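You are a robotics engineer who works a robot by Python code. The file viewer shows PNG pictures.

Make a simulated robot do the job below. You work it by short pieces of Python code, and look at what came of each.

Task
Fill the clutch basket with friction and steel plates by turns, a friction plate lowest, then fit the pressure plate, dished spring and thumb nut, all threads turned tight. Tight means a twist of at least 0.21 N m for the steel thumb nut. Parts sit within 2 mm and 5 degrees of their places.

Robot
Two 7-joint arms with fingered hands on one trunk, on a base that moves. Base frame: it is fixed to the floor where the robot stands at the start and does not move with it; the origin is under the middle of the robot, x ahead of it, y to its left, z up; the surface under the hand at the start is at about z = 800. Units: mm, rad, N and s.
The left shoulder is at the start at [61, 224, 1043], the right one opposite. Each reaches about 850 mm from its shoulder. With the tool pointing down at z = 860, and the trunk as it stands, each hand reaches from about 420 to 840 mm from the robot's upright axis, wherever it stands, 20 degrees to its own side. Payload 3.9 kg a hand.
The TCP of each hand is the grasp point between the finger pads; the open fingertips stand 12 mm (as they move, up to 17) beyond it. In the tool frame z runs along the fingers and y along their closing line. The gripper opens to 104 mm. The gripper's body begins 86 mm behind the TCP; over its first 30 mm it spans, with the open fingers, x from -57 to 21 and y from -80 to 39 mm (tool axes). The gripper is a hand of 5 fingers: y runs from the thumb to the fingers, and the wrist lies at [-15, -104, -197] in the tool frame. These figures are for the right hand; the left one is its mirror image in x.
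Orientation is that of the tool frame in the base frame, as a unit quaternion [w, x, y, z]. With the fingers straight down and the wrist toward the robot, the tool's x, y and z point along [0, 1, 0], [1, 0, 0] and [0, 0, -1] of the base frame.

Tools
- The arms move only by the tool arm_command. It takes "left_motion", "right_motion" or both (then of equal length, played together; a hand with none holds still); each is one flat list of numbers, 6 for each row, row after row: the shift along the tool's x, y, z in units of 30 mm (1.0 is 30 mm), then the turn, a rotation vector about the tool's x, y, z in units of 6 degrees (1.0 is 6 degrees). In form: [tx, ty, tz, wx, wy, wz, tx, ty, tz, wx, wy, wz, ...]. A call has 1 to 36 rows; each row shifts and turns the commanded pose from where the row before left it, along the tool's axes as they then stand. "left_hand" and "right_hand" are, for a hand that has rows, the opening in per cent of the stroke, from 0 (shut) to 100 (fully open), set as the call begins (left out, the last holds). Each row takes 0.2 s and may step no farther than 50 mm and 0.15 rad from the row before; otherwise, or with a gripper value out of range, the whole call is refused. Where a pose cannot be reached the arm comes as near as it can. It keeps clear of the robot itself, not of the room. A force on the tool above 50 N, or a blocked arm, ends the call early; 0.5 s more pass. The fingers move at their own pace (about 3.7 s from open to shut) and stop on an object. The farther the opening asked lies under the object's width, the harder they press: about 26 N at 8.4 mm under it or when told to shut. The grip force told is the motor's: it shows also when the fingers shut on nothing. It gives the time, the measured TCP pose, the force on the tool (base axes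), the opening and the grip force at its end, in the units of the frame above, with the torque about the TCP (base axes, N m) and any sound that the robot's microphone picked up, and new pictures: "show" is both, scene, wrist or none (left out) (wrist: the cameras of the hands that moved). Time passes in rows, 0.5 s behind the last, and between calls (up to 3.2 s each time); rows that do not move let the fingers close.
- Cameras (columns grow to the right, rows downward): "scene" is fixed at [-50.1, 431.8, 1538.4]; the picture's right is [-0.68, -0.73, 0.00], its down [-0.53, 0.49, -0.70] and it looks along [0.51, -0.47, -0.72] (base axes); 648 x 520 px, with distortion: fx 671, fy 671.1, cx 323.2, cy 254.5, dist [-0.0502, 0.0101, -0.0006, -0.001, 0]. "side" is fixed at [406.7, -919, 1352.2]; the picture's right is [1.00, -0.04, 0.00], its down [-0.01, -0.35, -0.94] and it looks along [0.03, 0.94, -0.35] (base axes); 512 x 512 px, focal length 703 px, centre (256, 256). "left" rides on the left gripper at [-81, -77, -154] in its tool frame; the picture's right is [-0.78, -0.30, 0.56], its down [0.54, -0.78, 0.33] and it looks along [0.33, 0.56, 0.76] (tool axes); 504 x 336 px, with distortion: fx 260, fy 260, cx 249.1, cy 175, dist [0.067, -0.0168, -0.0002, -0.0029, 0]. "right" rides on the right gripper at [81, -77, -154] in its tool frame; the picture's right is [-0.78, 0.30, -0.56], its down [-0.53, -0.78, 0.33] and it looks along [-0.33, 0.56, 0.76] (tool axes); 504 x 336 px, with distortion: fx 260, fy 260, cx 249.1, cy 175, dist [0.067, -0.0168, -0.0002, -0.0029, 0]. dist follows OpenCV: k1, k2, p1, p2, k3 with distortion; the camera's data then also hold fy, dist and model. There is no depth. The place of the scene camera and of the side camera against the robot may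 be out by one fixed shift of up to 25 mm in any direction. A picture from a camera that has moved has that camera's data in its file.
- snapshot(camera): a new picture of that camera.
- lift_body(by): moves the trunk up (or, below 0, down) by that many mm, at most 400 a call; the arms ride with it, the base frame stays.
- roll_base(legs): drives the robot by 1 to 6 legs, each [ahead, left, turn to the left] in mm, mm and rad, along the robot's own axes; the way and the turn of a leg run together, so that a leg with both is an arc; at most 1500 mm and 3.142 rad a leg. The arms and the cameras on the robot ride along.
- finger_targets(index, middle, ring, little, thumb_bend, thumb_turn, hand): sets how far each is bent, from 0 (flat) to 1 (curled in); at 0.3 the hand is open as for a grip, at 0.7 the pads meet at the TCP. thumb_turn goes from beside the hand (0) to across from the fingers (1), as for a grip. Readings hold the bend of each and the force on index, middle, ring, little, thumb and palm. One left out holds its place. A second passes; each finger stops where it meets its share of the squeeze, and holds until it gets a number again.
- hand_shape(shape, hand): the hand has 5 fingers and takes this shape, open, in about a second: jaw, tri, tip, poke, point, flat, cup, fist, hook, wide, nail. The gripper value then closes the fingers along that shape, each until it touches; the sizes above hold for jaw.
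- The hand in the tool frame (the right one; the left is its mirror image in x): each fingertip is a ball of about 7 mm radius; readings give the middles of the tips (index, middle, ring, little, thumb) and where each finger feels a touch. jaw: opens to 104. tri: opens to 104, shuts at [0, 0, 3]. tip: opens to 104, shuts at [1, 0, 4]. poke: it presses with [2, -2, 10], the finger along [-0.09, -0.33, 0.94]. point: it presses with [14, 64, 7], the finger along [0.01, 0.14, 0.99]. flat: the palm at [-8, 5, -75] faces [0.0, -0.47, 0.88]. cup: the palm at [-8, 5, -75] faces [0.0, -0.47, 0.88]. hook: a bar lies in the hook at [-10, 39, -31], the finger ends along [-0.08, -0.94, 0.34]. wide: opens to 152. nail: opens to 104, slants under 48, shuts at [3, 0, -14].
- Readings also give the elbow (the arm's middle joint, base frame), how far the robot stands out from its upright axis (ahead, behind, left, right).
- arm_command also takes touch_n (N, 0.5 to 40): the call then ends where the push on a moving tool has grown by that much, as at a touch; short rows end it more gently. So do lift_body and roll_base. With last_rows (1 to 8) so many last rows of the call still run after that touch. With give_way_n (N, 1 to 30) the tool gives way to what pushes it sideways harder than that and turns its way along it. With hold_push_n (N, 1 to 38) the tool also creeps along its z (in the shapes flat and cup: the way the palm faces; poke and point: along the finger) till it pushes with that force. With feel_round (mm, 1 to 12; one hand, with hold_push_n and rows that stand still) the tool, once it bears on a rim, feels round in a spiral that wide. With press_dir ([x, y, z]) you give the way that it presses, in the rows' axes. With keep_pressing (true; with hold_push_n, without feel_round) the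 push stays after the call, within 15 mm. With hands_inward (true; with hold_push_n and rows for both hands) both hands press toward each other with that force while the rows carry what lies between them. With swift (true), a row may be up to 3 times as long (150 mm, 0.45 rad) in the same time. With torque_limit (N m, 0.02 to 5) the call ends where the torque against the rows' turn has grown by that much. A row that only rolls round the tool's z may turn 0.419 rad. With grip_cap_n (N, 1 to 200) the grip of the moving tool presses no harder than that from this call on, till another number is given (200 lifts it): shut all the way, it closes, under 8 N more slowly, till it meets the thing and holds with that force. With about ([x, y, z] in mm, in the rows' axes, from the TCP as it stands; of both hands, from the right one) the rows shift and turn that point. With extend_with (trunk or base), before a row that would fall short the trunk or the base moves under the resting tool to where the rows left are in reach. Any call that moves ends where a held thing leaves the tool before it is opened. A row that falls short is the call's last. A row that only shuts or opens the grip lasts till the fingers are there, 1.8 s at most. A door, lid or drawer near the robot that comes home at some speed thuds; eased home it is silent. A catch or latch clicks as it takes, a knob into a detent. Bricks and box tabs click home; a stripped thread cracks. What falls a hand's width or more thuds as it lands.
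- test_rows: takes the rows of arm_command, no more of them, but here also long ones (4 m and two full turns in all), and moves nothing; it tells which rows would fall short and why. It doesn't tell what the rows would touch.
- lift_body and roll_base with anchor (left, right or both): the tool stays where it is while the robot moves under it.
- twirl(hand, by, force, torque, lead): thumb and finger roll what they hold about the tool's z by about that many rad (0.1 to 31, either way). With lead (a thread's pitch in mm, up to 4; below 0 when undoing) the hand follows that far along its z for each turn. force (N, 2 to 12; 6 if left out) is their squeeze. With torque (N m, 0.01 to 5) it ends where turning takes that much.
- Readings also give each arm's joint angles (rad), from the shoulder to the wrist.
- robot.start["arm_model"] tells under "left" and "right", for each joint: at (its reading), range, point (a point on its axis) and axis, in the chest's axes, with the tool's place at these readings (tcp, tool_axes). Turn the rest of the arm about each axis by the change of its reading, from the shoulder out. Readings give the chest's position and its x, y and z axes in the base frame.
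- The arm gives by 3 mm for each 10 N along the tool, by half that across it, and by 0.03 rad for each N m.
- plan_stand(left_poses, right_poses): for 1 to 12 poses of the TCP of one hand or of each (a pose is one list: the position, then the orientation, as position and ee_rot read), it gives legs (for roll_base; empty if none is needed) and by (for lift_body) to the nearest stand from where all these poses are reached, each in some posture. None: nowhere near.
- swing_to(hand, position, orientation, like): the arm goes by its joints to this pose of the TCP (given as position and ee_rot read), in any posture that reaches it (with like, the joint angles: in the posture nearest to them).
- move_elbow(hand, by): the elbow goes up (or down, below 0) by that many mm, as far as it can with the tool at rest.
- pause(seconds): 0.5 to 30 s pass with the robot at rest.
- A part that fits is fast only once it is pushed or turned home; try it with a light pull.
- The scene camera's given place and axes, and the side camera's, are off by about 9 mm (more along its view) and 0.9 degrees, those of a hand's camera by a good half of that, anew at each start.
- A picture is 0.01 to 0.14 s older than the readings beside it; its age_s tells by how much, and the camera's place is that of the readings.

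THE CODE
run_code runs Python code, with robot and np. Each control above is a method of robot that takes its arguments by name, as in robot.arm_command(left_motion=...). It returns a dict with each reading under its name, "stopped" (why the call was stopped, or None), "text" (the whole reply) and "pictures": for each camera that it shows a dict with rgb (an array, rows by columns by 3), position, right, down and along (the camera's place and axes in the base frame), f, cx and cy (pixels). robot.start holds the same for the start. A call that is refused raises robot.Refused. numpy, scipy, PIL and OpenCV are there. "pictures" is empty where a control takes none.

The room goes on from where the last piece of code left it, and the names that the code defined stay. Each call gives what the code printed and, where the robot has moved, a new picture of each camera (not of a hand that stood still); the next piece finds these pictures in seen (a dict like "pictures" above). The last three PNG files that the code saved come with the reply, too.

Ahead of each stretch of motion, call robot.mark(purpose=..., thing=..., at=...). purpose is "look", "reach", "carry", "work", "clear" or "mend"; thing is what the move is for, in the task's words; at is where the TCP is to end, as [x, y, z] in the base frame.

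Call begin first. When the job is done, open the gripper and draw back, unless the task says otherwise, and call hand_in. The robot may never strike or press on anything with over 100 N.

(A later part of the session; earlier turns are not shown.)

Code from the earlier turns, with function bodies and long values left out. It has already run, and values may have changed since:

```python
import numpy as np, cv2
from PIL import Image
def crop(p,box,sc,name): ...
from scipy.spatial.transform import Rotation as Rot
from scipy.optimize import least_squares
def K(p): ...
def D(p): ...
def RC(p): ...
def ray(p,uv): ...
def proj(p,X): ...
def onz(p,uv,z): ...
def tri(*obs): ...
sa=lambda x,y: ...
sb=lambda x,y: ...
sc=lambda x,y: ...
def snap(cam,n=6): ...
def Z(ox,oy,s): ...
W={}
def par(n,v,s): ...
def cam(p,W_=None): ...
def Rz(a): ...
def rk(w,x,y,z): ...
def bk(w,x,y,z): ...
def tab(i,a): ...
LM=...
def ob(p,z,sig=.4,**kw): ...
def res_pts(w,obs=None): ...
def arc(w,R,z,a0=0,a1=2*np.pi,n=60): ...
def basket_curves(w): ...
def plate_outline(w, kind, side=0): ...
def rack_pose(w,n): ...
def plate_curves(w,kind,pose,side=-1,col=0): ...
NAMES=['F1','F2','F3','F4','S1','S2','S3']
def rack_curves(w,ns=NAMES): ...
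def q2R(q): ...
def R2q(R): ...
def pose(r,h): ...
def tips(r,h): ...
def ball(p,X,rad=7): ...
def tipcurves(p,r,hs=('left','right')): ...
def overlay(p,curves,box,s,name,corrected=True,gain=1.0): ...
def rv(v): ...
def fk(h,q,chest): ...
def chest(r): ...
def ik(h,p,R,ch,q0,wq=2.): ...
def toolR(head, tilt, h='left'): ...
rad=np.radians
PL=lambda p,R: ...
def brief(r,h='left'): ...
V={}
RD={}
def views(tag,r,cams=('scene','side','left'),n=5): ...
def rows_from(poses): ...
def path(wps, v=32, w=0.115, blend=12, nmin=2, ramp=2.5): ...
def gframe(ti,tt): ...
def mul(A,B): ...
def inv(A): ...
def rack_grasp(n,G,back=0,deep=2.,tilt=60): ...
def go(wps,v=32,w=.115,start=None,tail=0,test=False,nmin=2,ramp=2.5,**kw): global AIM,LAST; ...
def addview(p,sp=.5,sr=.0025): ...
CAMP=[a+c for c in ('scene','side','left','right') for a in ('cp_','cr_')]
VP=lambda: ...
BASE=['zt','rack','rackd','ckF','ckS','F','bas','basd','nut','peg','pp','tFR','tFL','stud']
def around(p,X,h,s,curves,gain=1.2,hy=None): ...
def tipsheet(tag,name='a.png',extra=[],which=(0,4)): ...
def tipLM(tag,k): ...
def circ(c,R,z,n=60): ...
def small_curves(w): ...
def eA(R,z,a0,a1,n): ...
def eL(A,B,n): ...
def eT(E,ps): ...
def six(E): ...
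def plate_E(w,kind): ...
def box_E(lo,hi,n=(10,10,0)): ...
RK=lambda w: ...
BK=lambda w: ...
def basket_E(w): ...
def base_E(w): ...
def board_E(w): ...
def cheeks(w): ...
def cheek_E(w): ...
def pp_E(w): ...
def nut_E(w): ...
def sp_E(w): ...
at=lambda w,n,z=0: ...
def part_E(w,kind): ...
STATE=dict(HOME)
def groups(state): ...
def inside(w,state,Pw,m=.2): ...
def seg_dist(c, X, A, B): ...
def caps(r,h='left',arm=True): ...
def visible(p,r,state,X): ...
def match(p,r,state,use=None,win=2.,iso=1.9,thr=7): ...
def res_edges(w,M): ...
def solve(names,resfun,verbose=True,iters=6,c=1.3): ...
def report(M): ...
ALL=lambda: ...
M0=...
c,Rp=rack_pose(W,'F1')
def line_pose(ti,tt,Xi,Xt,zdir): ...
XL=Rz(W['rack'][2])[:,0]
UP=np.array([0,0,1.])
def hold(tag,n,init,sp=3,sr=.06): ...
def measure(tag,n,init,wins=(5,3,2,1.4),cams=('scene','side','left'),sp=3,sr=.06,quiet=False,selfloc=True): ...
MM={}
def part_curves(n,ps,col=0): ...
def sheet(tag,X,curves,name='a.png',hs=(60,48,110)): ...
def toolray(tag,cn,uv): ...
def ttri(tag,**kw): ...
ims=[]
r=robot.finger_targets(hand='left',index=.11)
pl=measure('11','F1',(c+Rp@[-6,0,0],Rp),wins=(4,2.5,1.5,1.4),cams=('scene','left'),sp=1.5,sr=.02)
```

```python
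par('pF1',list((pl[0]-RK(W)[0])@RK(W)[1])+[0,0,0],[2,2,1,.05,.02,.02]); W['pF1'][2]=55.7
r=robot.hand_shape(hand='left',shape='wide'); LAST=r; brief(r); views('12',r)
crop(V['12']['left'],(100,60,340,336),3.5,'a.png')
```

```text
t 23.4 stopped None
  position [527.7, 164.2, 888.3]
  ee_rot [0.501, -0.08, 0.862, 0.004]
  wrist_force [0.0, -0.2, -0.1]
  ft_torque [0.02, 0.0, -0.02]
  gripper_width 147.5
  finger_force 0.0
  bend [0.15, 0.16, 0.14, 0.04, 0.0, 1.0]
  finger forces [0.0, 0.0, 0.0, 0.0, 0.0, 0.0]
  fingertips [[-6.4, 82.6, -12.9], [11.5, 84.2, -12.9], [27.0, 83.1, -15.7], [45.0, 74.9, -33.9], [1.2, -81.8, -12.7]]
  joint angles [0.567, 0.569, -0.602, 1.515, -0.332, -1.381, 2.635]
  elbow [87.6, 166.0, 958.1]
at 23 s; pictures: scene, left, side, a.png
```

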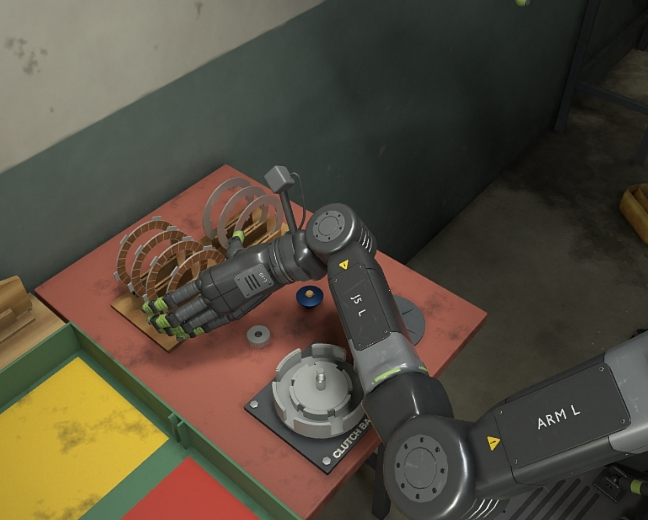

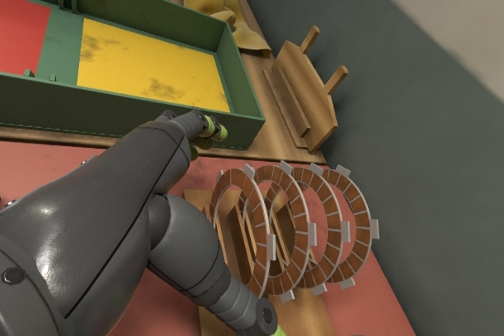

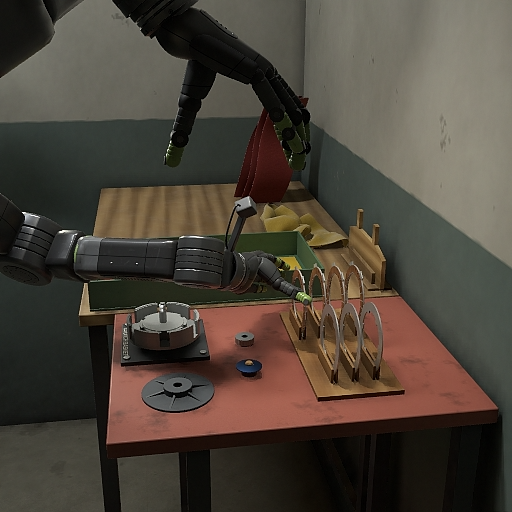

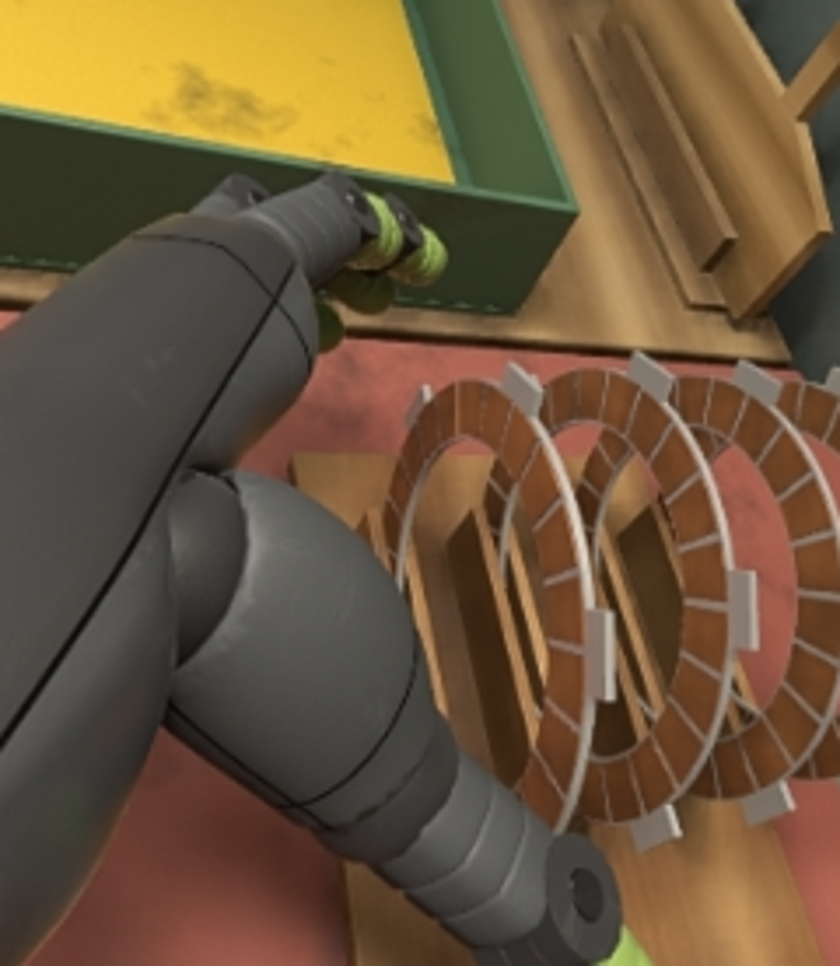

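```python
c,Rp=rack_pose(W,'F1')
GW=(np.array([-2.5,0,-8.]),np.eye(3))
g=rack_grasp('F1',GW,deep=0,tilt=66); print(g[0])
go([g],v=8,test=True)
r=go([g],v=8,left_hand=87,tail=1); brief(r); views('13',r)
def loc(tag,wins=(4,2.5,1.5),state=None,use=None):
    p=V[tag]['left']; addview(p,1.5,.004)
    for win in wins:
        M=match(p,RD[tag],state or STATE,win=win,use=use); solve(['vp_'+tag+'left','vr_'+tag+'left'],lambda w:res_edges(w,M),verbose=False,iters=3,c=1.3*max(1,win/1.5))
    report(M); return truepose(tag,True)
def truepose(tag,say=False):
    p=V[tag]['left']; q1=cam(p); q0=cam({k:v for k,v in p.items() if k!='vid'})
    T=mul(mul((q1['position'],RC(q1).T),inv((q0['position'],RC(q0).T))),pose(RD[tag],'left')); a=pose(RD[tag],'left')
    if say: print('true-reading',T[0]-a[0],np.degrees(Rot.from_matrix(T[1]@a[1].T).as_rotvec()))
    return T
T=loc('13'); print((np.array(r['left_fingertips'])@T[1].T+T[0]-c)@Rp)
overlay(V['13']['left'],part_curves('F1',(c,Rp))+tipcurves(V['13']['left'],r,['left']),(160,95,340,336),4,'a.png')
tipsheet('13','b.png',extra=rack_curves(W,['F1']))
```

```text
[531.38 162.9  855.83]
7 every row is in reach
left fingertips at the last pose, as now bent (base frame): [[512.0, 243.0, 867.0], [505.0, 244.0, 851.0], [496.0, 242.0, 838.0], [473.0, 231.0, 828.0], [529.0, 80.0, 860.0]]
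rows 8 err [ 0.82  1.1  -0.13] [ 0.12 -0.04  0.03]
t 26.2 stopped None
  position [532.2, 164.0, 855.7]
  ee_rot [0.544, -0.052, 0.837, 0.035]
  wrist_force [0.7, 0.3, -1.2]
  ft_torque [0.01, 0.01, -0.02]
  gripper_width 133.9
  finger_force 0.1
  bend [0.22, 0.22, 0.2, 0.13, 0.0, 1.0]
  finger forces [0.0, 0.0, 0.1, 0.0, 0.0, 0.0]
  fingertips [[-5.7, 73.0, -6.9], [11.1, 73.7, -5.0], [26.8, 73.7, -9.1], [43.6, 68.8, -28.0], [0.4, -73.8, -6.5]]
  joint angles [0.503, 0.503, -0.599, 1.393, -0.564, -1.243, 2.766]
  elbow [75.4, 143.3, 940.3]
  * left joints allow a turn about the tool's z of [3.84, -3.84]
code21:103: RuntimeWarning: invalid value encountered in cast
  u=np.clip(uv.round().astype(int),0,[503,335]); ok&=HMASK[u[:,1],u[:,0] if p['name']=='left' else 503-u[:,0]]==0
13left board:20/0.29 F1:162/0.31 F2:149/0.30 F3:100/0.21 F4:75/0.22 S3:6/0.30
true-reading [-1.24 -0.11 -2.62] [-0.22  0.1   0.25]
[[ 74.03  -0.38   1.66]
 [ 74.68 -16.5   -3.46]
 [ 74.6  -29.16 -13.61]
 [ 69.57 -36.78 -37.7 ]
 [-72.79  -5.89   0.27]]
0 scene (137, 298, 167, 328)
0 side (276, 267, 306, 297)
0 left (195, 108, 255, 168)
4 scene (219, 241, 249, 271)
4 side (294, 306, 324, 336)
4 left (250, 302, 310, 362)
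at 26 s; pictures: scene, left, side, a.png, b.png
```

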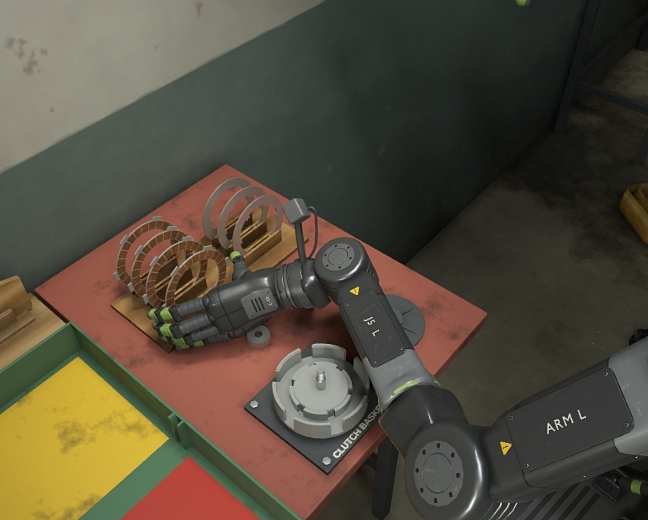

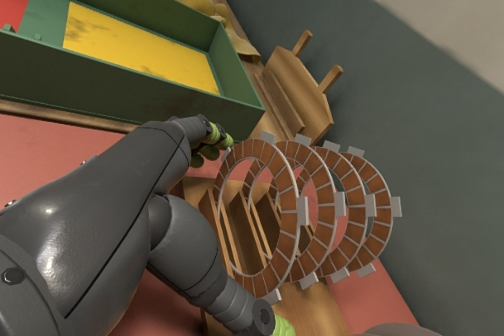

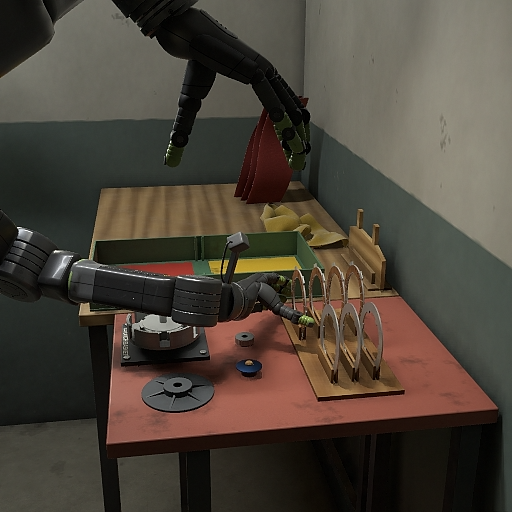

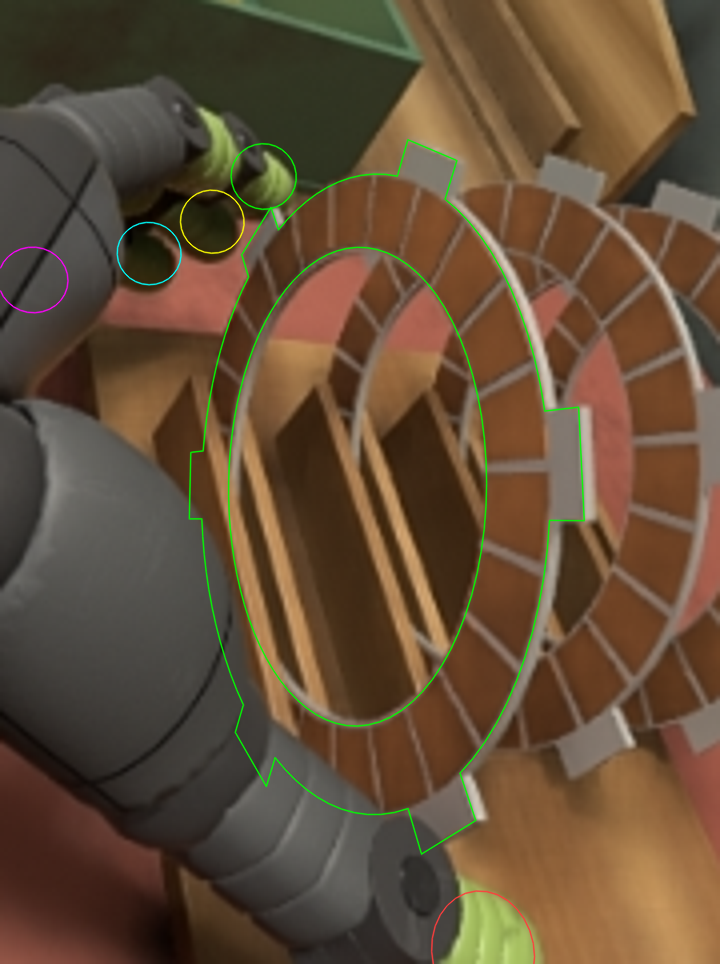

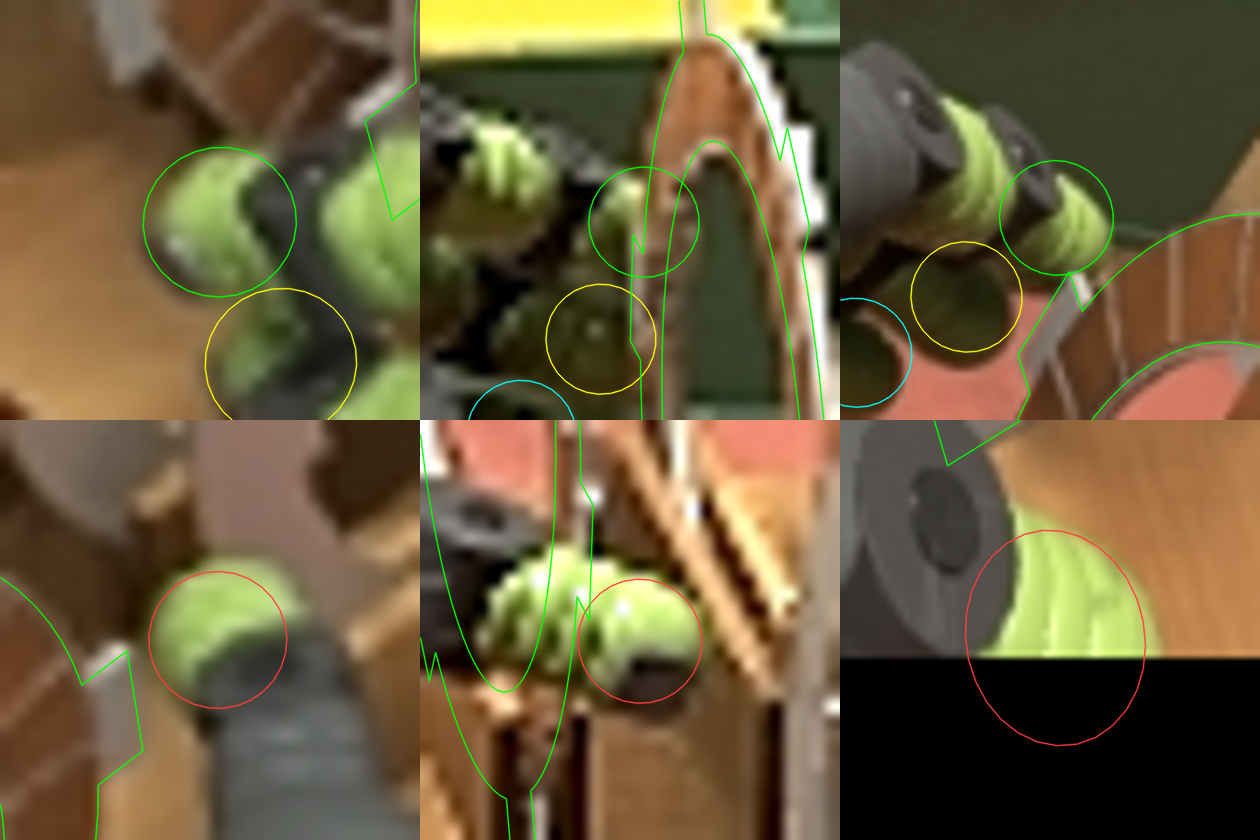

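```python
import warnings; warnings.filterwarnings('ignore')
def truepose_w(tag,w):
    p=V[tag]['left']; q1=cam(p,w); q0=cam({k:v for k,v in p.items() if k!='vid'},w)
    return mul(mul((q1['position'],RC(q1).T),inv((q0['position'],RC(q0).T))),pose(RD[tag],'left'))
def tipLM(tag,k):
    t=np.array(RD[tag]['left_fingertips'][k]); nm=f'te{k}_{tag}'; par(nm,[0,0,0],.9)
    def f(w): p,R=truepose_w(tag,w); return p+R@(t+w[nm])
    LM[f'tip{k}_{tag}']=f
for t in ['3','4','10','13']:
    for k in (0,4): tipLM(t,k)
tipLM('13',1)
ob(V['13']['scene'],Z(137,298,14),sig=.7,tip0_13=(220,223)); ob(V['13']['left'],Z(195,108,7),sig=1,tip0_13=(220,218),tip1_13=(125,305))
ob(V['13']['scene'],Z(219,241,14),sig=.7,tip4_13=(226,213)); ob(V['13']['side'],Z(294,306,14),sig=.7,tip4_13=(218,218))
ob(V['10']['scene'],Z(206,231,14),sig=.7,tip4_10=(215,225)); ob(V['10']['side'],Z(293,283,14),sig=.7,tip4_10=(228,228)); ob(V['10']['left'],Z(244,271,7),sig=1.5,tip4_10=(205,220))
for t in ['2','3','4','5','10','13']:
    for a,s in (('vp_',1.),('vr_',.004)):
        k=a+t+'left'; old=W.get(k,np.zeros(3)); par(k,[0,0,0],s); W[k]=old
M1=[m for m in M0 if m['g']!='F1']
for t in ['5','10','13']:
    loc(t); M1+=[m for m in match(V[t]['left'],RD[t],STATE,win=1.3) if m['g']!='F1']
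VPS=[a+t for t in ['0left','0right','2left','3left','4left','5left','10left','13left'] for a in('vp_','vr_')]
TE=[k for k in W if k.startswith('te')]
solve(CAMP+VPS+BASE+TE+['bk','hub','bkb','fd','sd','ppd','nutd','spd']+['p'+n for n in NAMES[1:]],lambda w:np.r_[res_pts(w),res_edges(w,M1)],verbose=['cp_left','cr_left','zt','rack','bas','fd','sd']+VPS+TE,iters=3)
c,Rp=rack_pose(W,'F1'); T=truepose('13',True); print((np.array(r['left_fingertips'])@T[1].T+T[0]-c)@Rp)
```

```text
5left board:15/0.18 F1:81/0.79 F2:151/0.21 F3:103/0.20 F4:93/0.19 S2:3/0.15 S3:6/0.03
true-reading [-0.56  0.42 -0.2 ] [ 0.03 -0.23  0.08]
10left board:17/0.17 F1:116/0.34 F2:121/0.36 F3:136/0.22 F4:99/0.15
true-reading [-0.04  0.55 -1.34] [ 0.3  -0.24  0.18]
13left board:20/0.29 F1:162/0.31 F2:149/0.30 F3:100/0.21 F4:75/0.22 S3:6/0.30
true-reading [-1.24 -0.11 -2.62] [-0.22  0.1   0.25]
cp_left [1.5968, 3.2228, -3.1299] +- [0.4196, 0.4404, 0.6075]
cr_left [-0.002, 0.0079, 0.0012] +- [0.0014, 0.0016, 0.002]
vp_0left [-1.6198, -1.5142, -0.1737] +- [0.7759, 0.7469, 0.3898]
vr_0left [-0.0002, 0.001, -0.0003] +- [0.0017, 0.0015, 0.0014]
vp_0right [-0.5509, 0.9986, 0.1361] +- [1.7449, 1.7476, 0.4951]
vr_0right [0.0006, -0.0002, -0.0009] +- [0.0023, 0.0023, 0.0023]
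vp_2left [-0.9752, -1.3747, 0.2741] +- [0.7162, 0.7099, 0.5153]
vr_2left [-0.0011, -0.0011, -0.0004] +- [0.0018, 0.0015, 0.0015]
vp_3left [0.5736, -0.4122, 0.2899] +- [0.559, 0.5752, 0.4257]
vr_3left [0.0, -0.0006, -0.0008] +- [0.0016, 0.0016, 0.0014]
vp_4left [0.972, 0.7537, 0.1967] +- [0.5421, 0.5502, 0.4869]
vr_4left [-0.0015, -0.0009, -0.0003] +- [0.0018, 0.0015, 0.0014]
vp_5left [0.1449, 0.83, 0.5475] +- [0.5479, 0.561, 0.5048]
vr_5left [-0.0014, -0.0022, 0.001] +- [0.0018, 0.0015, 0.0014]
vp_10left [0.1726, 0.7267, -0.5002] +- [0.5594, 0.576, 0.4925]
vr_10left [-0.0034, -0.0034, 0.0004] +- [0.0019, 0.0016, 0.0014]
vp_13left [-0.606, 0.6867, -1.3343] +- [0.5532, 0.5518, 0.5253]
vr_13left [0.0017, 0.0001, 0.0011] +- [0.0019, 0.0015, 0.0014]
zt [798.3996] +- [0.6908]
rack [498.2479, 238.635, 0.125] +- [0.6695, 0.6705, 0.0022]
bas [299.0768, 138.4578, 0.124] +- [0.6526, 0.6573, 0.0023]
te0_3 [-0.2004, 0.6651, 0.0838] +- [0.6782, 0.7499, 0.731]
te4_3 [0.1452, -0.1725, 0.3849] +- [0.8175, 0.8086, 0.733]
te0_4 [-0.137, 0.2598, 0.1939] +- [0.6131, 0.6592, 0.6854]
te4_4 [-0.4466, -0.1397, 0.1343] +- [0.621, 0.6271, 0.6956]
te0_10 [0.0, 0.0, 0.0] +- [0.9, 0.9, 0.9]
te4_10 [0.682, -0.1335, -0.0177] +- [0.6048, 0.5998, 0.6995]
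te0_13 [-1.0479, 0.2604, 0.2857] +- [0.6433, 0.6437, 0.7299]
te4_13 [-0.8032, -0.2132, 0.0046] +- [0.6894, 0.7199, 0.7097]
te1_13 [-0.3949, 0.0351, 0.2136] +- [0.7182, 0.779, 0.7754]
fd [53.5245, 40.6945, 59.3269, 14.5435, 2.6337] +- [0.0844, 0.0653, 0.0955, 0.0449, 0.0309]
sd [53.1677, 39.5169, 35.6284, 7.9406, 1.8395] +- [0.0867, 0.0721, 0.0755, 0.1172, 0.1703]
true-reading [-0.55  0.4  -1.5 ] [-0.11 -0.02 -0.01]
[[ 73.61   1.18   2.32]
 [ 74.31 -14.95  -2.76]
 [ 74.31 -27.63 -12.88]
 [ 69.4  -35.31 -36.97]
 [-73.19  -4.56   0.25]]
at 26 s; pictures: none, as the robot has not moved
```

```python
def wide_grasp(n,tilt=66,df=1.3,dt=2.3,tf=(2.3,66,-1.2),tt=(-.3,-66.5,-2),yo=0):
    c,Rp=rack_pose(W,n); zd=toolR(W['rack'][2]+rad(90),rad(tilt))[:,2]; h=np.linalg.norm(np.subtract(tf,tt))/2
    return line_pose(tf,tt,c+Rp@[h-.4,yo,df],c+Rp@[-h-.4,-yo,dt],zd)
g=wide_grasp('F1'); print(g[0]-T[0])
r=go([g],start=T,v=5); 
r=robot.arm_command(left_motion=[0]*18,left_hand=72); LAST=r; brief(r); views('14',r)
T=loc('14',use=['board','F2','F3','F4']); print((np.array(r['left_fingertips'])@T[1].T+T[0]-c)@Rp)
pl=measure('14','F1',(c,Rp),cams=('scene','left')); print((pl[0]-c)@Rp,Rot.from_matrix(Rp.T@pl[1]).as_rotvec().round(4).tolist())
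_=overlay(V['14']['left'],part_curves('F1',pl),(160,95,340,336),4,'a.png')
```

```text
[-2.55 -1.09  7.1 ]
rows 4 err [-0.79 -2.31  2.9 ] [-0.29  0.11 -0.18]
t 29.1 stopped None
  position [528.0, 161.1, 863.9]
  ee_rot [0.544, -0.047, 0.837, 0.041]
  wrist_force [-0.6, -0.7, 3.2]
  ft_torque [0.07, 0.04, -0.07]
  gripper_width 115.2
  finger_force 7.8
  bend [0.31, 0.26, 0.32, 0.33, 0.38, 0.97]
  finger forces [3.1, 5.4, 0.1, 0.1, 7.1, 0.0]
  fingertips [[-6.8, 60.4, 0.8], [11.2, 66.5, 1.5], [26.8, 57.0, 0.4], [42.6, 54.9, -17.9], [-0.2, -62.6, -1.1]]
  joint angles [0.501, 0.508, -0.599, 1.422, -0.569, -1.265, 2.744]
  elbow [75.3, 147.2, 941.6]
  * left_mean force [-0.43, -0.08, 0.91]
  * left_touch [[-3.4, 59.5, -4.8], [10.9, 61.4, 0.7], None, None, [-1.9, -57.3, -5.0]]
  * right_mean force [-0.03, -0.01, -0.02]
  * left joints allow a turn about the tool's z of [3.84, -3.84]
14left board:14/0.26 F2:134/0.17 F3:89/0.16 F4:45/0.14
true-reading [ 0.42  0.88 -0.43] [-0.06 -0.07  0.02]
[[ 58.91   9.32   6.38]
 [ 65.29  -7.32  -0.24]
 [ 56.03 -21.3   -7.57]
 [ 54.07 -28.39 -30.69]
 [-63.98   2.04   1.84]]
h14F1 [0.6296, 0.0227, 0.9404, -0.0344, 0.0286, -0.0002] +- [0.0969, 0.0908, 0.1005, 0.0019, 0.0019, 0.0016]
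vp_14left [0.3196, 0.9217, -0.4445] +- [0.1301, 0.1552, 0.1467]
vr_14left [0.0003, -0.0003, 0.0016] +- [0.0008, 0.0006, 0.0006]
scene F1:50/0.22
14left board:14/0.27 F1:131/0.20 F2:129/0.18 F3:94/0.17 F4:45/0.14 S3:7/0.06
[-0.06  0.94  0.63] [0.0327, -0.0002, -0.0306]
at 29 s; pictures: scene, left, side, a.png
```

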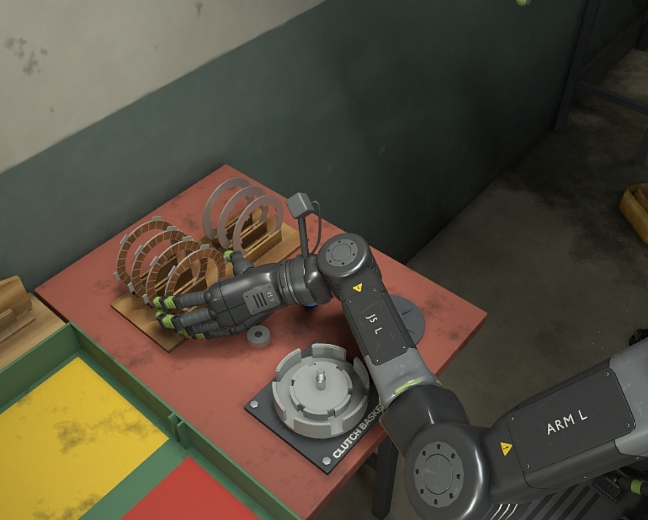

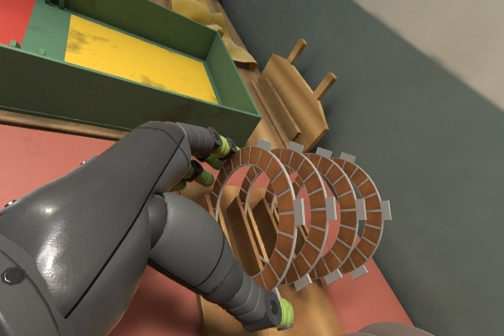

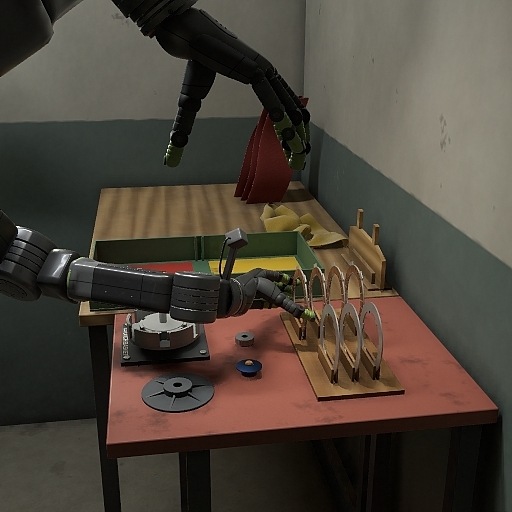

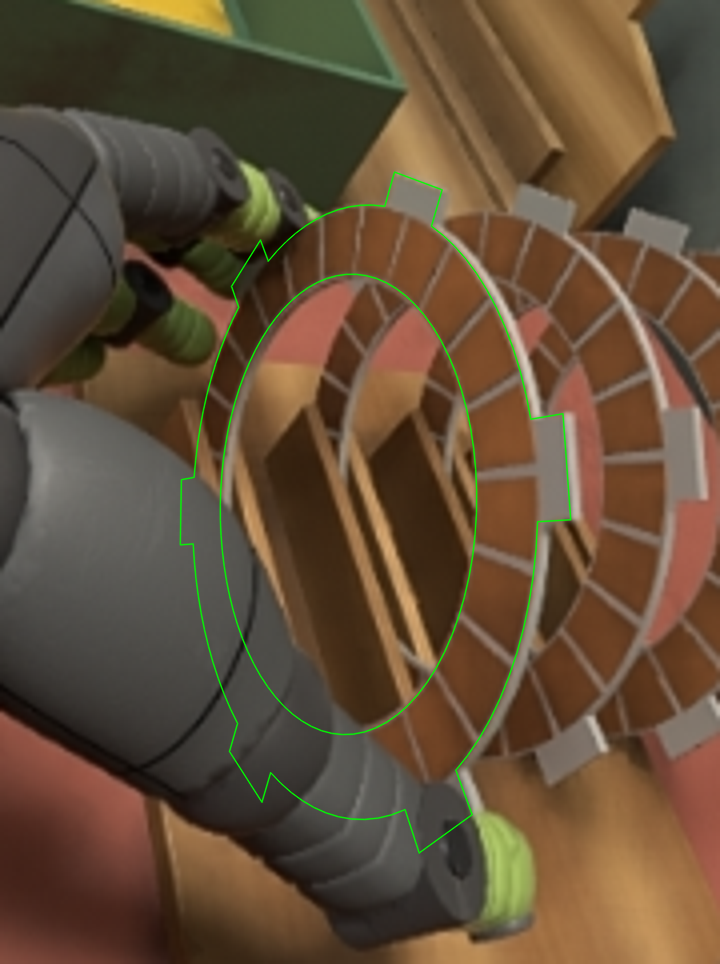

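```python
robot.mark(purpose='carry',thing='friction plate',at=[299,138,850])
H=mul(inv(truepose('14')),pl)
p,R=pose(LAST,'left')
r=go([(p+30*UP,R)],v=7,tail=1); brief(r); views('15',r)
def held(tag,n,H,**kw):
    T=loc(tag,state={k:v for k,v in STATE.items() if k!=n}|{n:lambda w:mul(pose(RD[tag],'left'),H)},use=[k for k in list(STATE)+['board','base','basket'] if k!=n])
    keep={k:W[k] for k in ('vp_'+tag+'left','vr_'+tag+'left')}
    pl=measure(tag,n,mul(T,H),keep=keep,**kw); T=truepose(tag,True); H2=mul(inv(T),pl)
    d=mul(inv(H),H2); print('moved in hand (part axes)',d[0],np.degrees(Rot.from_matrix(d[1]).as_rotvec()))
    return T,pl,H2
def measure(tag,n,init,wins=(5,3,2,1.4),cams=('scene','side','left'),sp=3,sr=.06,quiet=False,keep=None):
    k,f=hold(tag,n,init,sp,sr); st=dict(STATE); st[n]=f; r=RD[tag]; vn=[]
    for c in cams:
        if c in('left','right'): addview(V[tag][c],1.,.004); vn+=['vp_'+tag+c,'vr_'+tag+c]
    if keep: W.update(keep)
    for win in wins:
        M=sum([match(V[tag][c],r,st,win=win if c=='left' else max(1.3,win*.6),use=None if c in('left','right') else [n]) for c in cams],[])
        solve([k]+vn,lambda w:res_edges(w,M),verbose=[k] if (win==wins[-1] and not quiet) else False,iters=3,c=1.3*max(1,win/1.5))
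    if not quiet: report(M)
    MM[tag]=(M,k,st); return f(W)
if not r['stopped']:
    T,pl,H=held('15','F1',H); sheet('15',pl[0],part_curves('F1',pl)); print(H)
```

```text
rows 8 err [ 1.1  0.9 -1.2] [-0.14  0.24  0.2 ]
t 30.9 stopped None
  position [529.1, 162.0, 892.7]
  ee_rot [0.542, -0.049, 0.838, 0.041]
  wrist_force [0.0, -0.4, -0.6]
  ft_torque [0.04, 0.0, 0.01]
  gripper_width 112.6
  finger_force 8.2
  bend [0.29, 0.28, 0.33, 0.33, 0.38, 0.97]
  finger forces [1.8, 5.4, 0.0, 0.0, 7.2, 0.1]
  fingertips [[-5.1, 61.7, 1.5], [11.2, 61.8, 1.9], [26.3, 55.7, 0.5], [42.6, 54.9, -17.9], [0.2, -61.0, -1.1]]
  joint angles [0.513, 0.522, -0.567, 1.496, -0.532, -1.311, 2.67]
  elbow [78.0, 151.3, 947.5]
  * left_touch [[-4.8, 53.9, -9.6], [10.4, 61.9, -14.2], None, None, [0.9, -56.1, -1.8]]
  * left joints allow a turn about the tool's z of [3.665, -3.84]
15left board:18/0.22 F2:73/0.16 F3:103/0.15 F4:64/0.17
true-reading [0.44 0.77 0.94] [ 0.14 -0.18 -0.19]
h15F1 [0.3081, 0.5923, 2.3575, -0.0336, -0.0088, -0.0069] +- [0.1102, 0.1346, 0.1324, 0.0025, 0.0021, 0.0023]
scene F1:19/0.41
side F1:34/0.50
15left board:17/0.25 F1:70/0.58 F2:80/0.20 F3:96/0.14 F4:63/0.13
true-reading [0.58 0.82 0.89] [ 0.13 -0.11 -0.18]
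moved in hand (part axes) [0.45 2.42 0.15] [-0.33 -0.48 -1.96]
(array([-0.  ,  1.89, -2.16]), array([[ 0.07, -0.92, -0.38],
       [ 1.  ,  0.08, -0.01],
       [ 0.04, -0.38,  0.93]]))
at 31 s; pictures: scene, left, side, a.png
```

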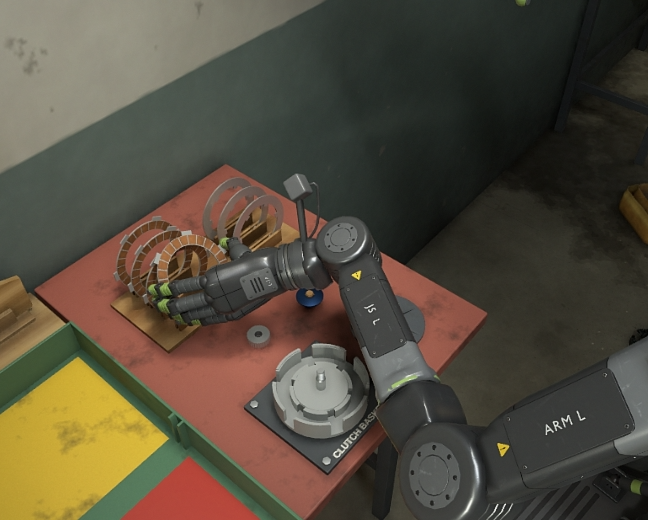

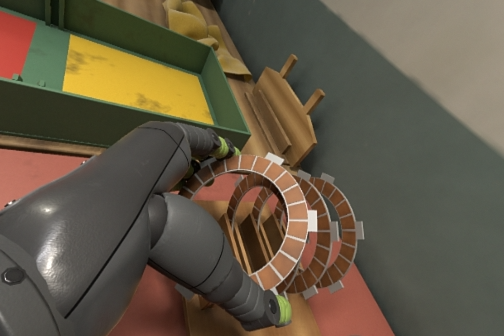

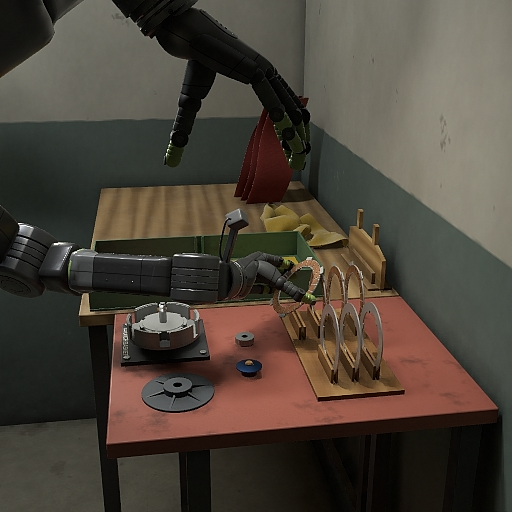

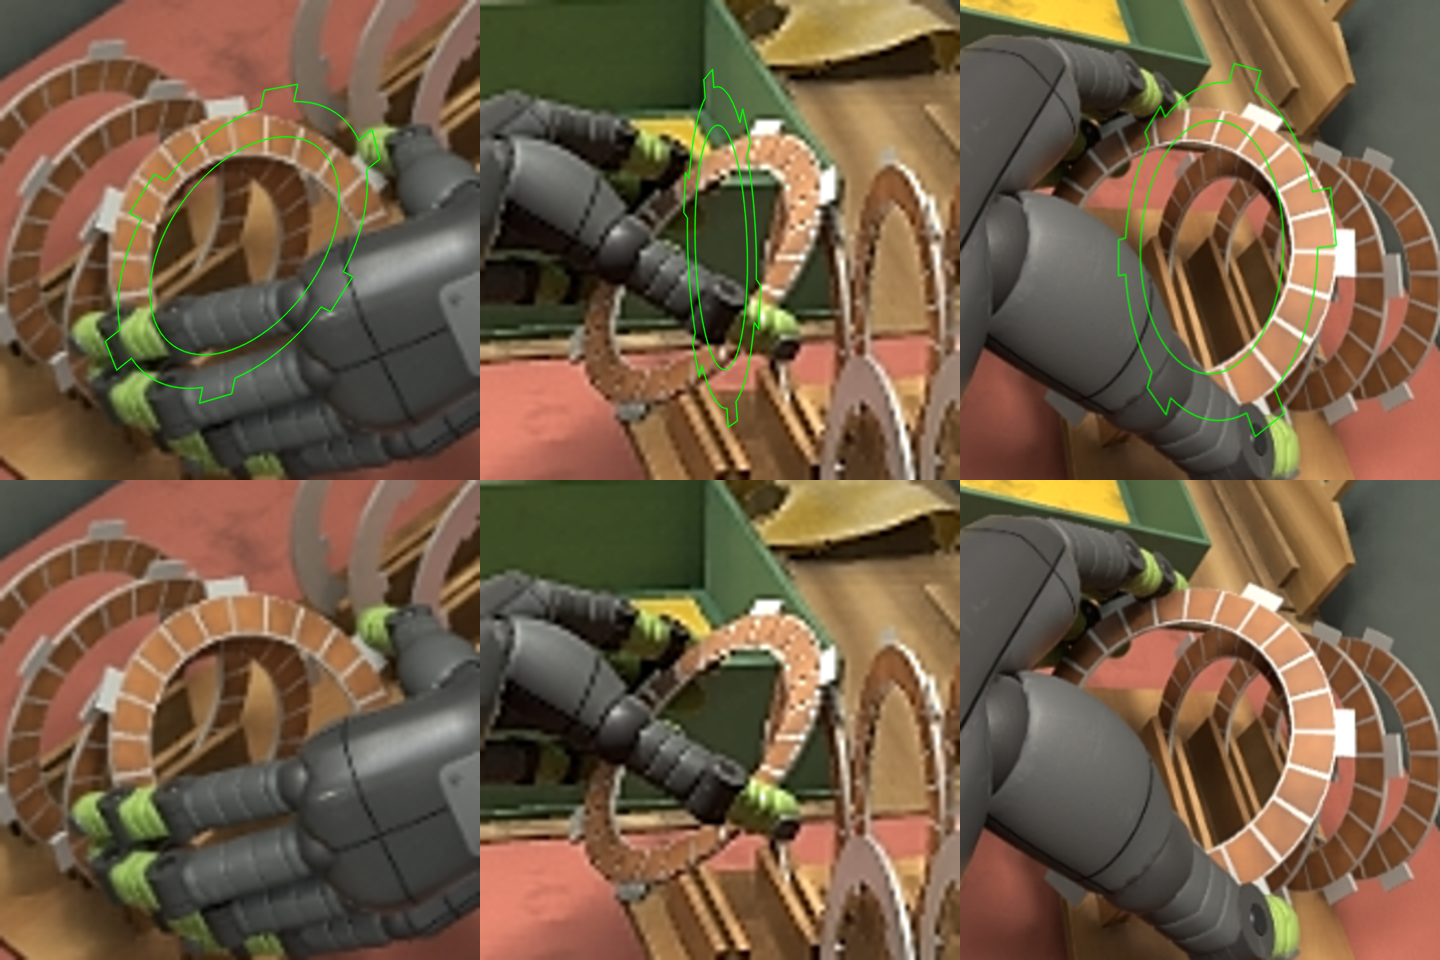

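```python
def fit_pts(tag,init,obs):
    # obs: (camera, point in the part's frame, pixel)
    def f(x):
        R=rv(x[3:])@init[1]; return np.r_[np.concatenate([proj(cam(V[tag][cn]),init[0]+x[:3]+R@np.array(X,float))[0]-uv for cn,X,uv in obs]),x*.01]
    s=least_squares(f,np.zeros(6)); print('pt rms',np.sqrt((s.fun**2).mean())); return init[0]+s.x[:3],rv(s.x[3:])@init[1]
def sheetZ(tag,X,hs=(60,48,110)):
    out={}
    for i,(cn,h) in enumerate(zip(('scene','side','left'),hs)):
        u=proj(cam(V[tag][cn]),X)[0]; out[cn]=(lambda x,y,z=Z(int(u[0]-h),int(u[1]-h),240/h),i=i:np.array(z(x-480*i,y%480)))
    return out
TB=lambda a:Rz(rad(a))@[56.5,0,0]
zz=sheetZ('15',pl[0])
p0=fit_pts('15',pl,[('scene',TB(60),zz['scene'](107,690)),('scene',TB(120),zz['scene'](227,587)),('scene',TB(180),zz['scene'](370,650)),('side',TB(60),zz['side'](766,607)),('side',TB(120),zz['side'](826,664)),('side',TB(300),zz['side'](577,826)),('side',TB(240),zz['side'](632,890)),('left',TB(60),zz['left'](1262,597)),('left',TB(120),zz['left'](1344,732)),('left',TB(240),zz['left'](1062,887))])
pl=measure('15','F1',p0,wins=(3,2,1.4)); T=truepose('15',True); H=mul(inv(T),pl); print(H,pl)
print((np.array(r['left_fingertips'])-H[0])@H[1])
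sheet('15',pl[0],part_curves('F1',pl))
c2,R2=rack_pose(W,'F2'); Q=(eT(plate_E(W,'F'),pl)[:,:3]-c2)@R2; print('nearest to F2 plane',Q[Q[:,2].argmax()], 'lowest',Q[Q[:,1].argmin()])
```

```text
pt rms 0.3806227305484264
h15F1 [0.7687, 0.6884, -1.0512, 0.0205, -0.0088, 0.0003] +- [0.0812, 0.1064, 0.0866, 0.0025, 0.0023, 0.0023]
scene F1:46/0.47
side F1:77/0.25
15left board:20/0.21 F1:58/0.34 F2:64/0.17 F3:99/0.13 F4:65/0.19
true-reading [0.68 0.7  0.83] [ 0.17 -0.08 -0.06]
(array([10.22,  3.35, -6.19]), array([[ 0.07, -0.95,  0.31],
       [ 0.99,  0.09,  0.07],
       [-0.1 ,  0.31,  0.95]])) (array([519.6 , 164.91, 886.78]), array([[-0.24,  0.65,  0.72],
       [ 0.97,  0.16,  0.18],
       [-0.  ,  0.74, -0.67]]))
[[ 56.17  22.31   6.75]
 [ 57.31   7.    12.24]
 [ 52.38  -8.3   15.2 ]
 [ 54.47 -29.45   2.83]
 [-65.06   5.05  -3.02]]
nearest to F2 plane [-23.37  64.8   -0.24] lowest [ 17.4  -17.93 -75.68]
at 31 s; pictures: a.png
```

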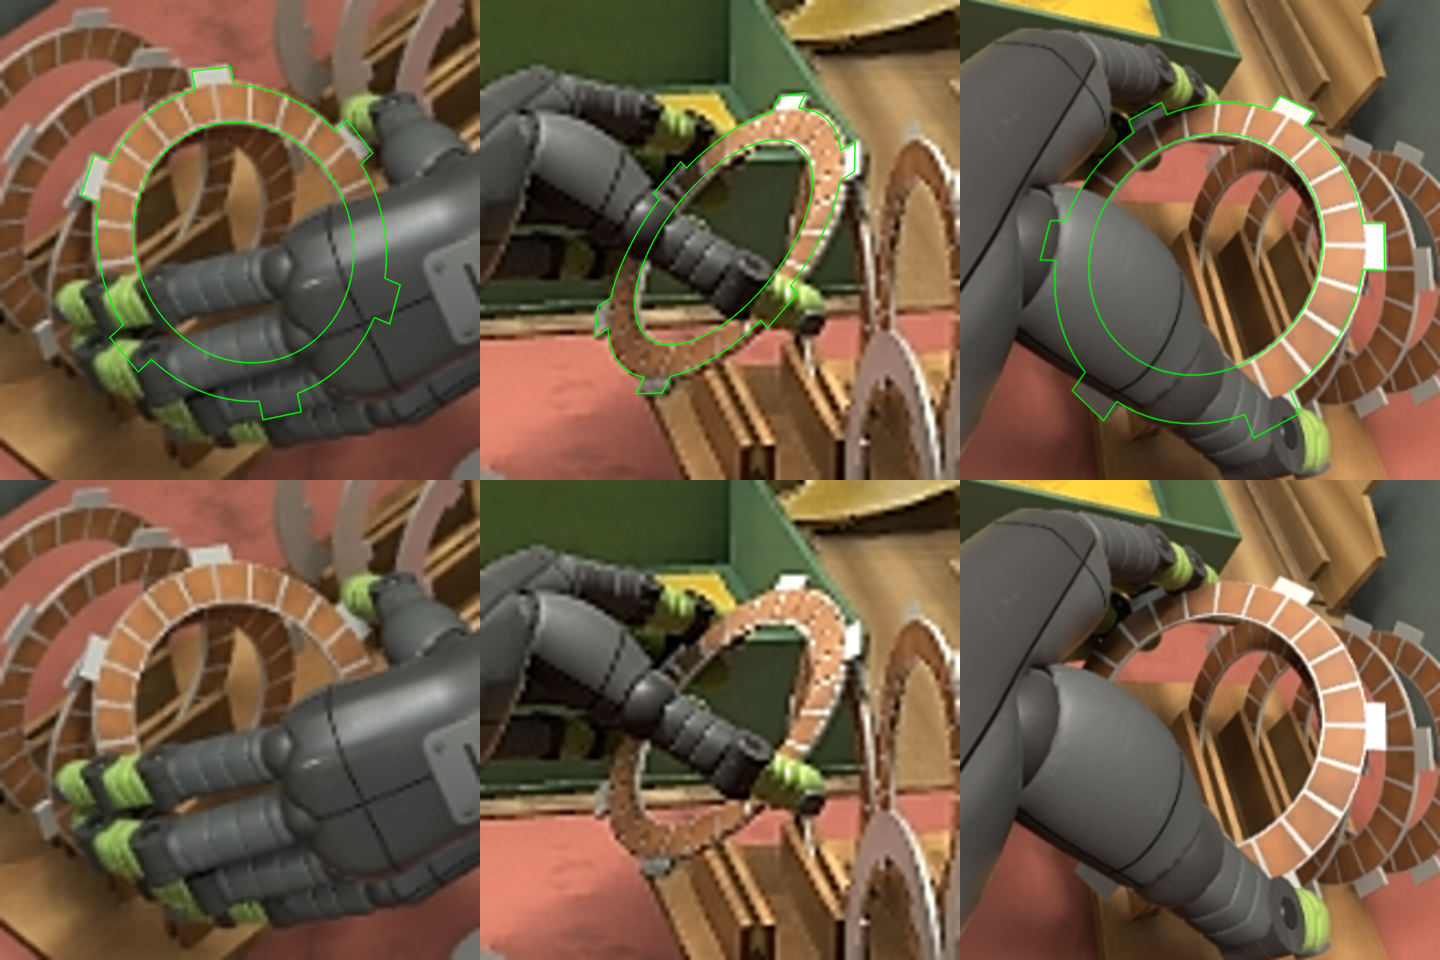

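```python
STATE.pop('F1')
def seat(head,z,tilt=0,dx=0,dy=0):
    # plate pose over the basket: plate x toward layout heading `head`, its z down, +x side raised by tilt
    a=W['bas'][2]+rad(head); R0=Rz(a)@np.diag([1,-1,-1.])
    return bk(W,0,0,z)+Rz(a)@[dx,dy,0],R0@rv([0,rad(tilt),0])
tg=seat(90,54.5,14,dx=-.8); print(tg[1][:,0])
def clear(Tt,r=None):
    Q=(np.array((r or LAST)['left_fingertips'])@Tt[1].T+Tt[0]-BK(W)[0])@BK(W)[1]; print('tips x,y,z,R in basket frame\n',np.c_[Q,np.hypot(Q[:,0],Q[:,1])])
Tt=mul(tg,inv(H)); clear(Tt)
w1=(T[0]-35*XL+12*UP,T[1]); w2=(Tt[0]+45*UP+20*XL,Tt[1]); w3=(Tt[0]+16*UP,Tt[1])
ps=go([w1,w2,w3],v=[16,24,10],w=.08,start=T,test=True)
q=np.array(LAST['left_joint angles'])
for p,R in ps[::2]:
    q,e=ik('left',p,R,chest(LAST),q); pts=fk('left',q,chest(LAST))[2]; E=eT(plate_E(W,'F'),mul((p,R),H))[:,:3]; Q=(E-BK(W)[0])@BK(W)[1]; rr=np.hypot(Q[:,0],Q[:,1])
    print(round(e,1),q,pts[3].round(),pts[5].round(),'low',Q[:,2].min().round(),'stud',np.hypot(np.maximum(rr-6,0),np.maximum(Q[:,2]-73,0)).min().round())
```

```text
[-0.12  0.96  0.24]
tips x,y,z,R in basket frame
 [[ 22.31  55.34  61.54  59.67]
 [  7.    57.77  56.48  58.19]
 [ -8.3   53.7   52.42  54.34]
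 [-29.45  52.74  64.93  60.41]
 [  5.05 -64.66  41.69  64.85]]
20 every row is in reach
left fingertips at the last pose, as now bent (base frame): [[313.0, 193.0, 876.0], [298.0, 195.0, 870.0], [283.0, 189.0, 867.0], [262.0, 185.0, 879.0], [312.0, 73.0, 855.0]]
0.0 [ 0.41  0.22 -0.14  1.45 -0.78 -1.07  2.38] [ 61.  61. 906.] [358.  35. 958.] low 47.0 stud 177.0
0.0 [ 0.37  0.11 -0.    1.51 -0.84 -1.01  2.26] [ 51.  28. 895.] [347.  33. 962.] low 51.0 stud 166.0
0.0 [ 0.3   0.1   0.01  1.65 -0.8  -1.07  2.17] [ 31.  26. 887.] [321.  29. 975.] low 60.0 stud 136.0
0.0 [ 0.27  0.13 -0.01  1.76 -0.72 -1.24  2.  ] [ 21.  33. 884.] [303.  25. 995.] low 64.0 stud 102.0
0.0 [ 0.26  0.11 -0.01  1.85 -0.69 -1.39  1.82] [ 17.  29. 882.] [ 290.   20. 1014.] low 69.0 stud 69.0
0.0 [ 0.25  0.06  0.03  1.92 -0.72 -1.5   1.63] [ 16.  12. 880.] [ 279.   15. 1031.] low 75.0 stud 38.0
0.0 [ 0.26 -0.01  0.07  1.97 -0.78 -1.59  1.43] [ 17. -11. 880.] [ 271.   10. 1044.] low 81.0 stud 15.0
0.0 [ 0.26 -0.08  0.1   2.01 -0.87 -1.67  1.25] [ 19. -33. 881.] [ 265.    5. 1054.] low 85.0 stud 20.0
0.0 [ 0.24 -0.11  0.11  2.03 -0.91 -1.7   1.18] [ 11. -42. 880.] [ 258.    1. 1051.] low 77.0 stud 26.0
0.0 [ 0.18 -0.1   0.1   2.05 -0.9  -1.69  1.22] [ -7. -39. 875.] [ 247.   -0. 1036.] low 61.0 stud 30.0
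0.0 [ 0.16 -0.1   0.09  2.05 -0.89 -1.68  1.24] [-14. -38. 873.] [ 243.   -1. 1029.] low 55.0 stud 33.0
at 31 s; pictures: scene, side
```

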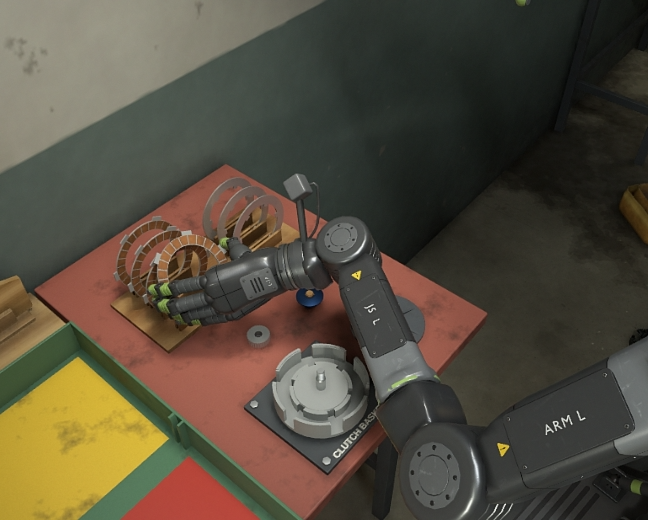

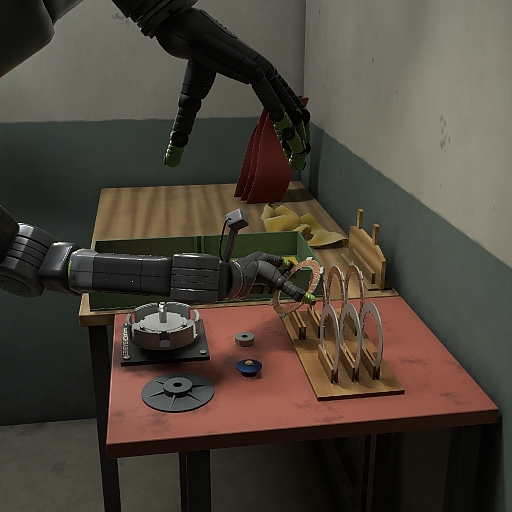

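```python
CMD=(np.array([529.1,161.7,893.0]),pose(LAST,'left')[1])
def go(wps,v=32,w=.115,start=None,tail=0,test=False,nmin=2,ramp=2.5,**kw):
    global LAST,AIM,CMD
    s0=start or CMD
    ps=path([s0]+list(wps),v=v,w=w,nmin=nmin,ramp=ramp); rows=rows_from(ps)+[0.]*6*tail
    if test: print(len(rows)//6,robot.test_rows(left_motion=rows)['text']); return ps
    r=robot.arm_command(left_motion=rows,**kw); LAST=r; AIM=ps[-1]
    CMD=mul(CMD,mul(inv(s0),AIM)); p,R=pose(r,'left')
    print('rows',len(rows)//6,'reading-cmd',p-CMD[0],np.degrees(Rot.from_matrix(R@CMD[1].T).as_rotvec()))
    if r['stopped'] or 'commanded pose is now' in r['text'] or any(k in kw for k in('hold_push_n','give_way_n')): CMD=(p,R)
    return r
r=go([w1,w2,w3],v=[16,24,10],w=.08,tail=1); brief(r); views('16',r)
if not r['stopped']:
    T,pl,H=held('16','F1',H); sheet('16',pl[0],part_curves('F1',pl)+[(a,1) for a,_ in basket_curves(W)]); clear(T)
    d=mul(inv(tg),pl); print('plate - seat',(pl[0]-tg[0])@BK(W)[1],np.degrees(Rot.from_matrix(d[1]).as_rotvec()))
```

```text
rows 21 reading-cmd [54.16  5.2  31.46] [-0.64 -9.95 -0.13]
t 33.9 stopped stopped in row 13 (left hand): the held thing left the tool; the commanded pose is now the measured one
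  position [365.0, 140.4, 896.9]
  ee_rot [0.231, -0.009, 0.97, 0.08]
  wrist_force [0.5, 0.2, -0.5]
  ft_torque [0.01, -0.02, -0.03]
  gripper_width 107.1
  finger_force 0.1
  bend [0.31, 0.29, 0.29, 0.29, 0.38, 0.97]
  finger forces [0.1, 0.0, 0.0, 0.0, 0.0, 0.1]
  fingertips [[-5.3, 56.0, 2.9], [11.0, 61.2, 3.2], [26.9, 61.4, -0.7], [41.5, 56.9, -18.8], [0.0, -61.5, 0.2]]
  joint angles [0.354, 0.555, -0.419, 2.021, -0.311, -2.004, 1.927]
  elbow [37.6, 163.9, 933.0]
  * left joints allow a turn about the tool's z of [2.094, -1.047]
  * stopped in row 13 (left hand) the held thing left the tool; the commanded pose is now the measured one
at 34 s; pictures: scene, left, side
```

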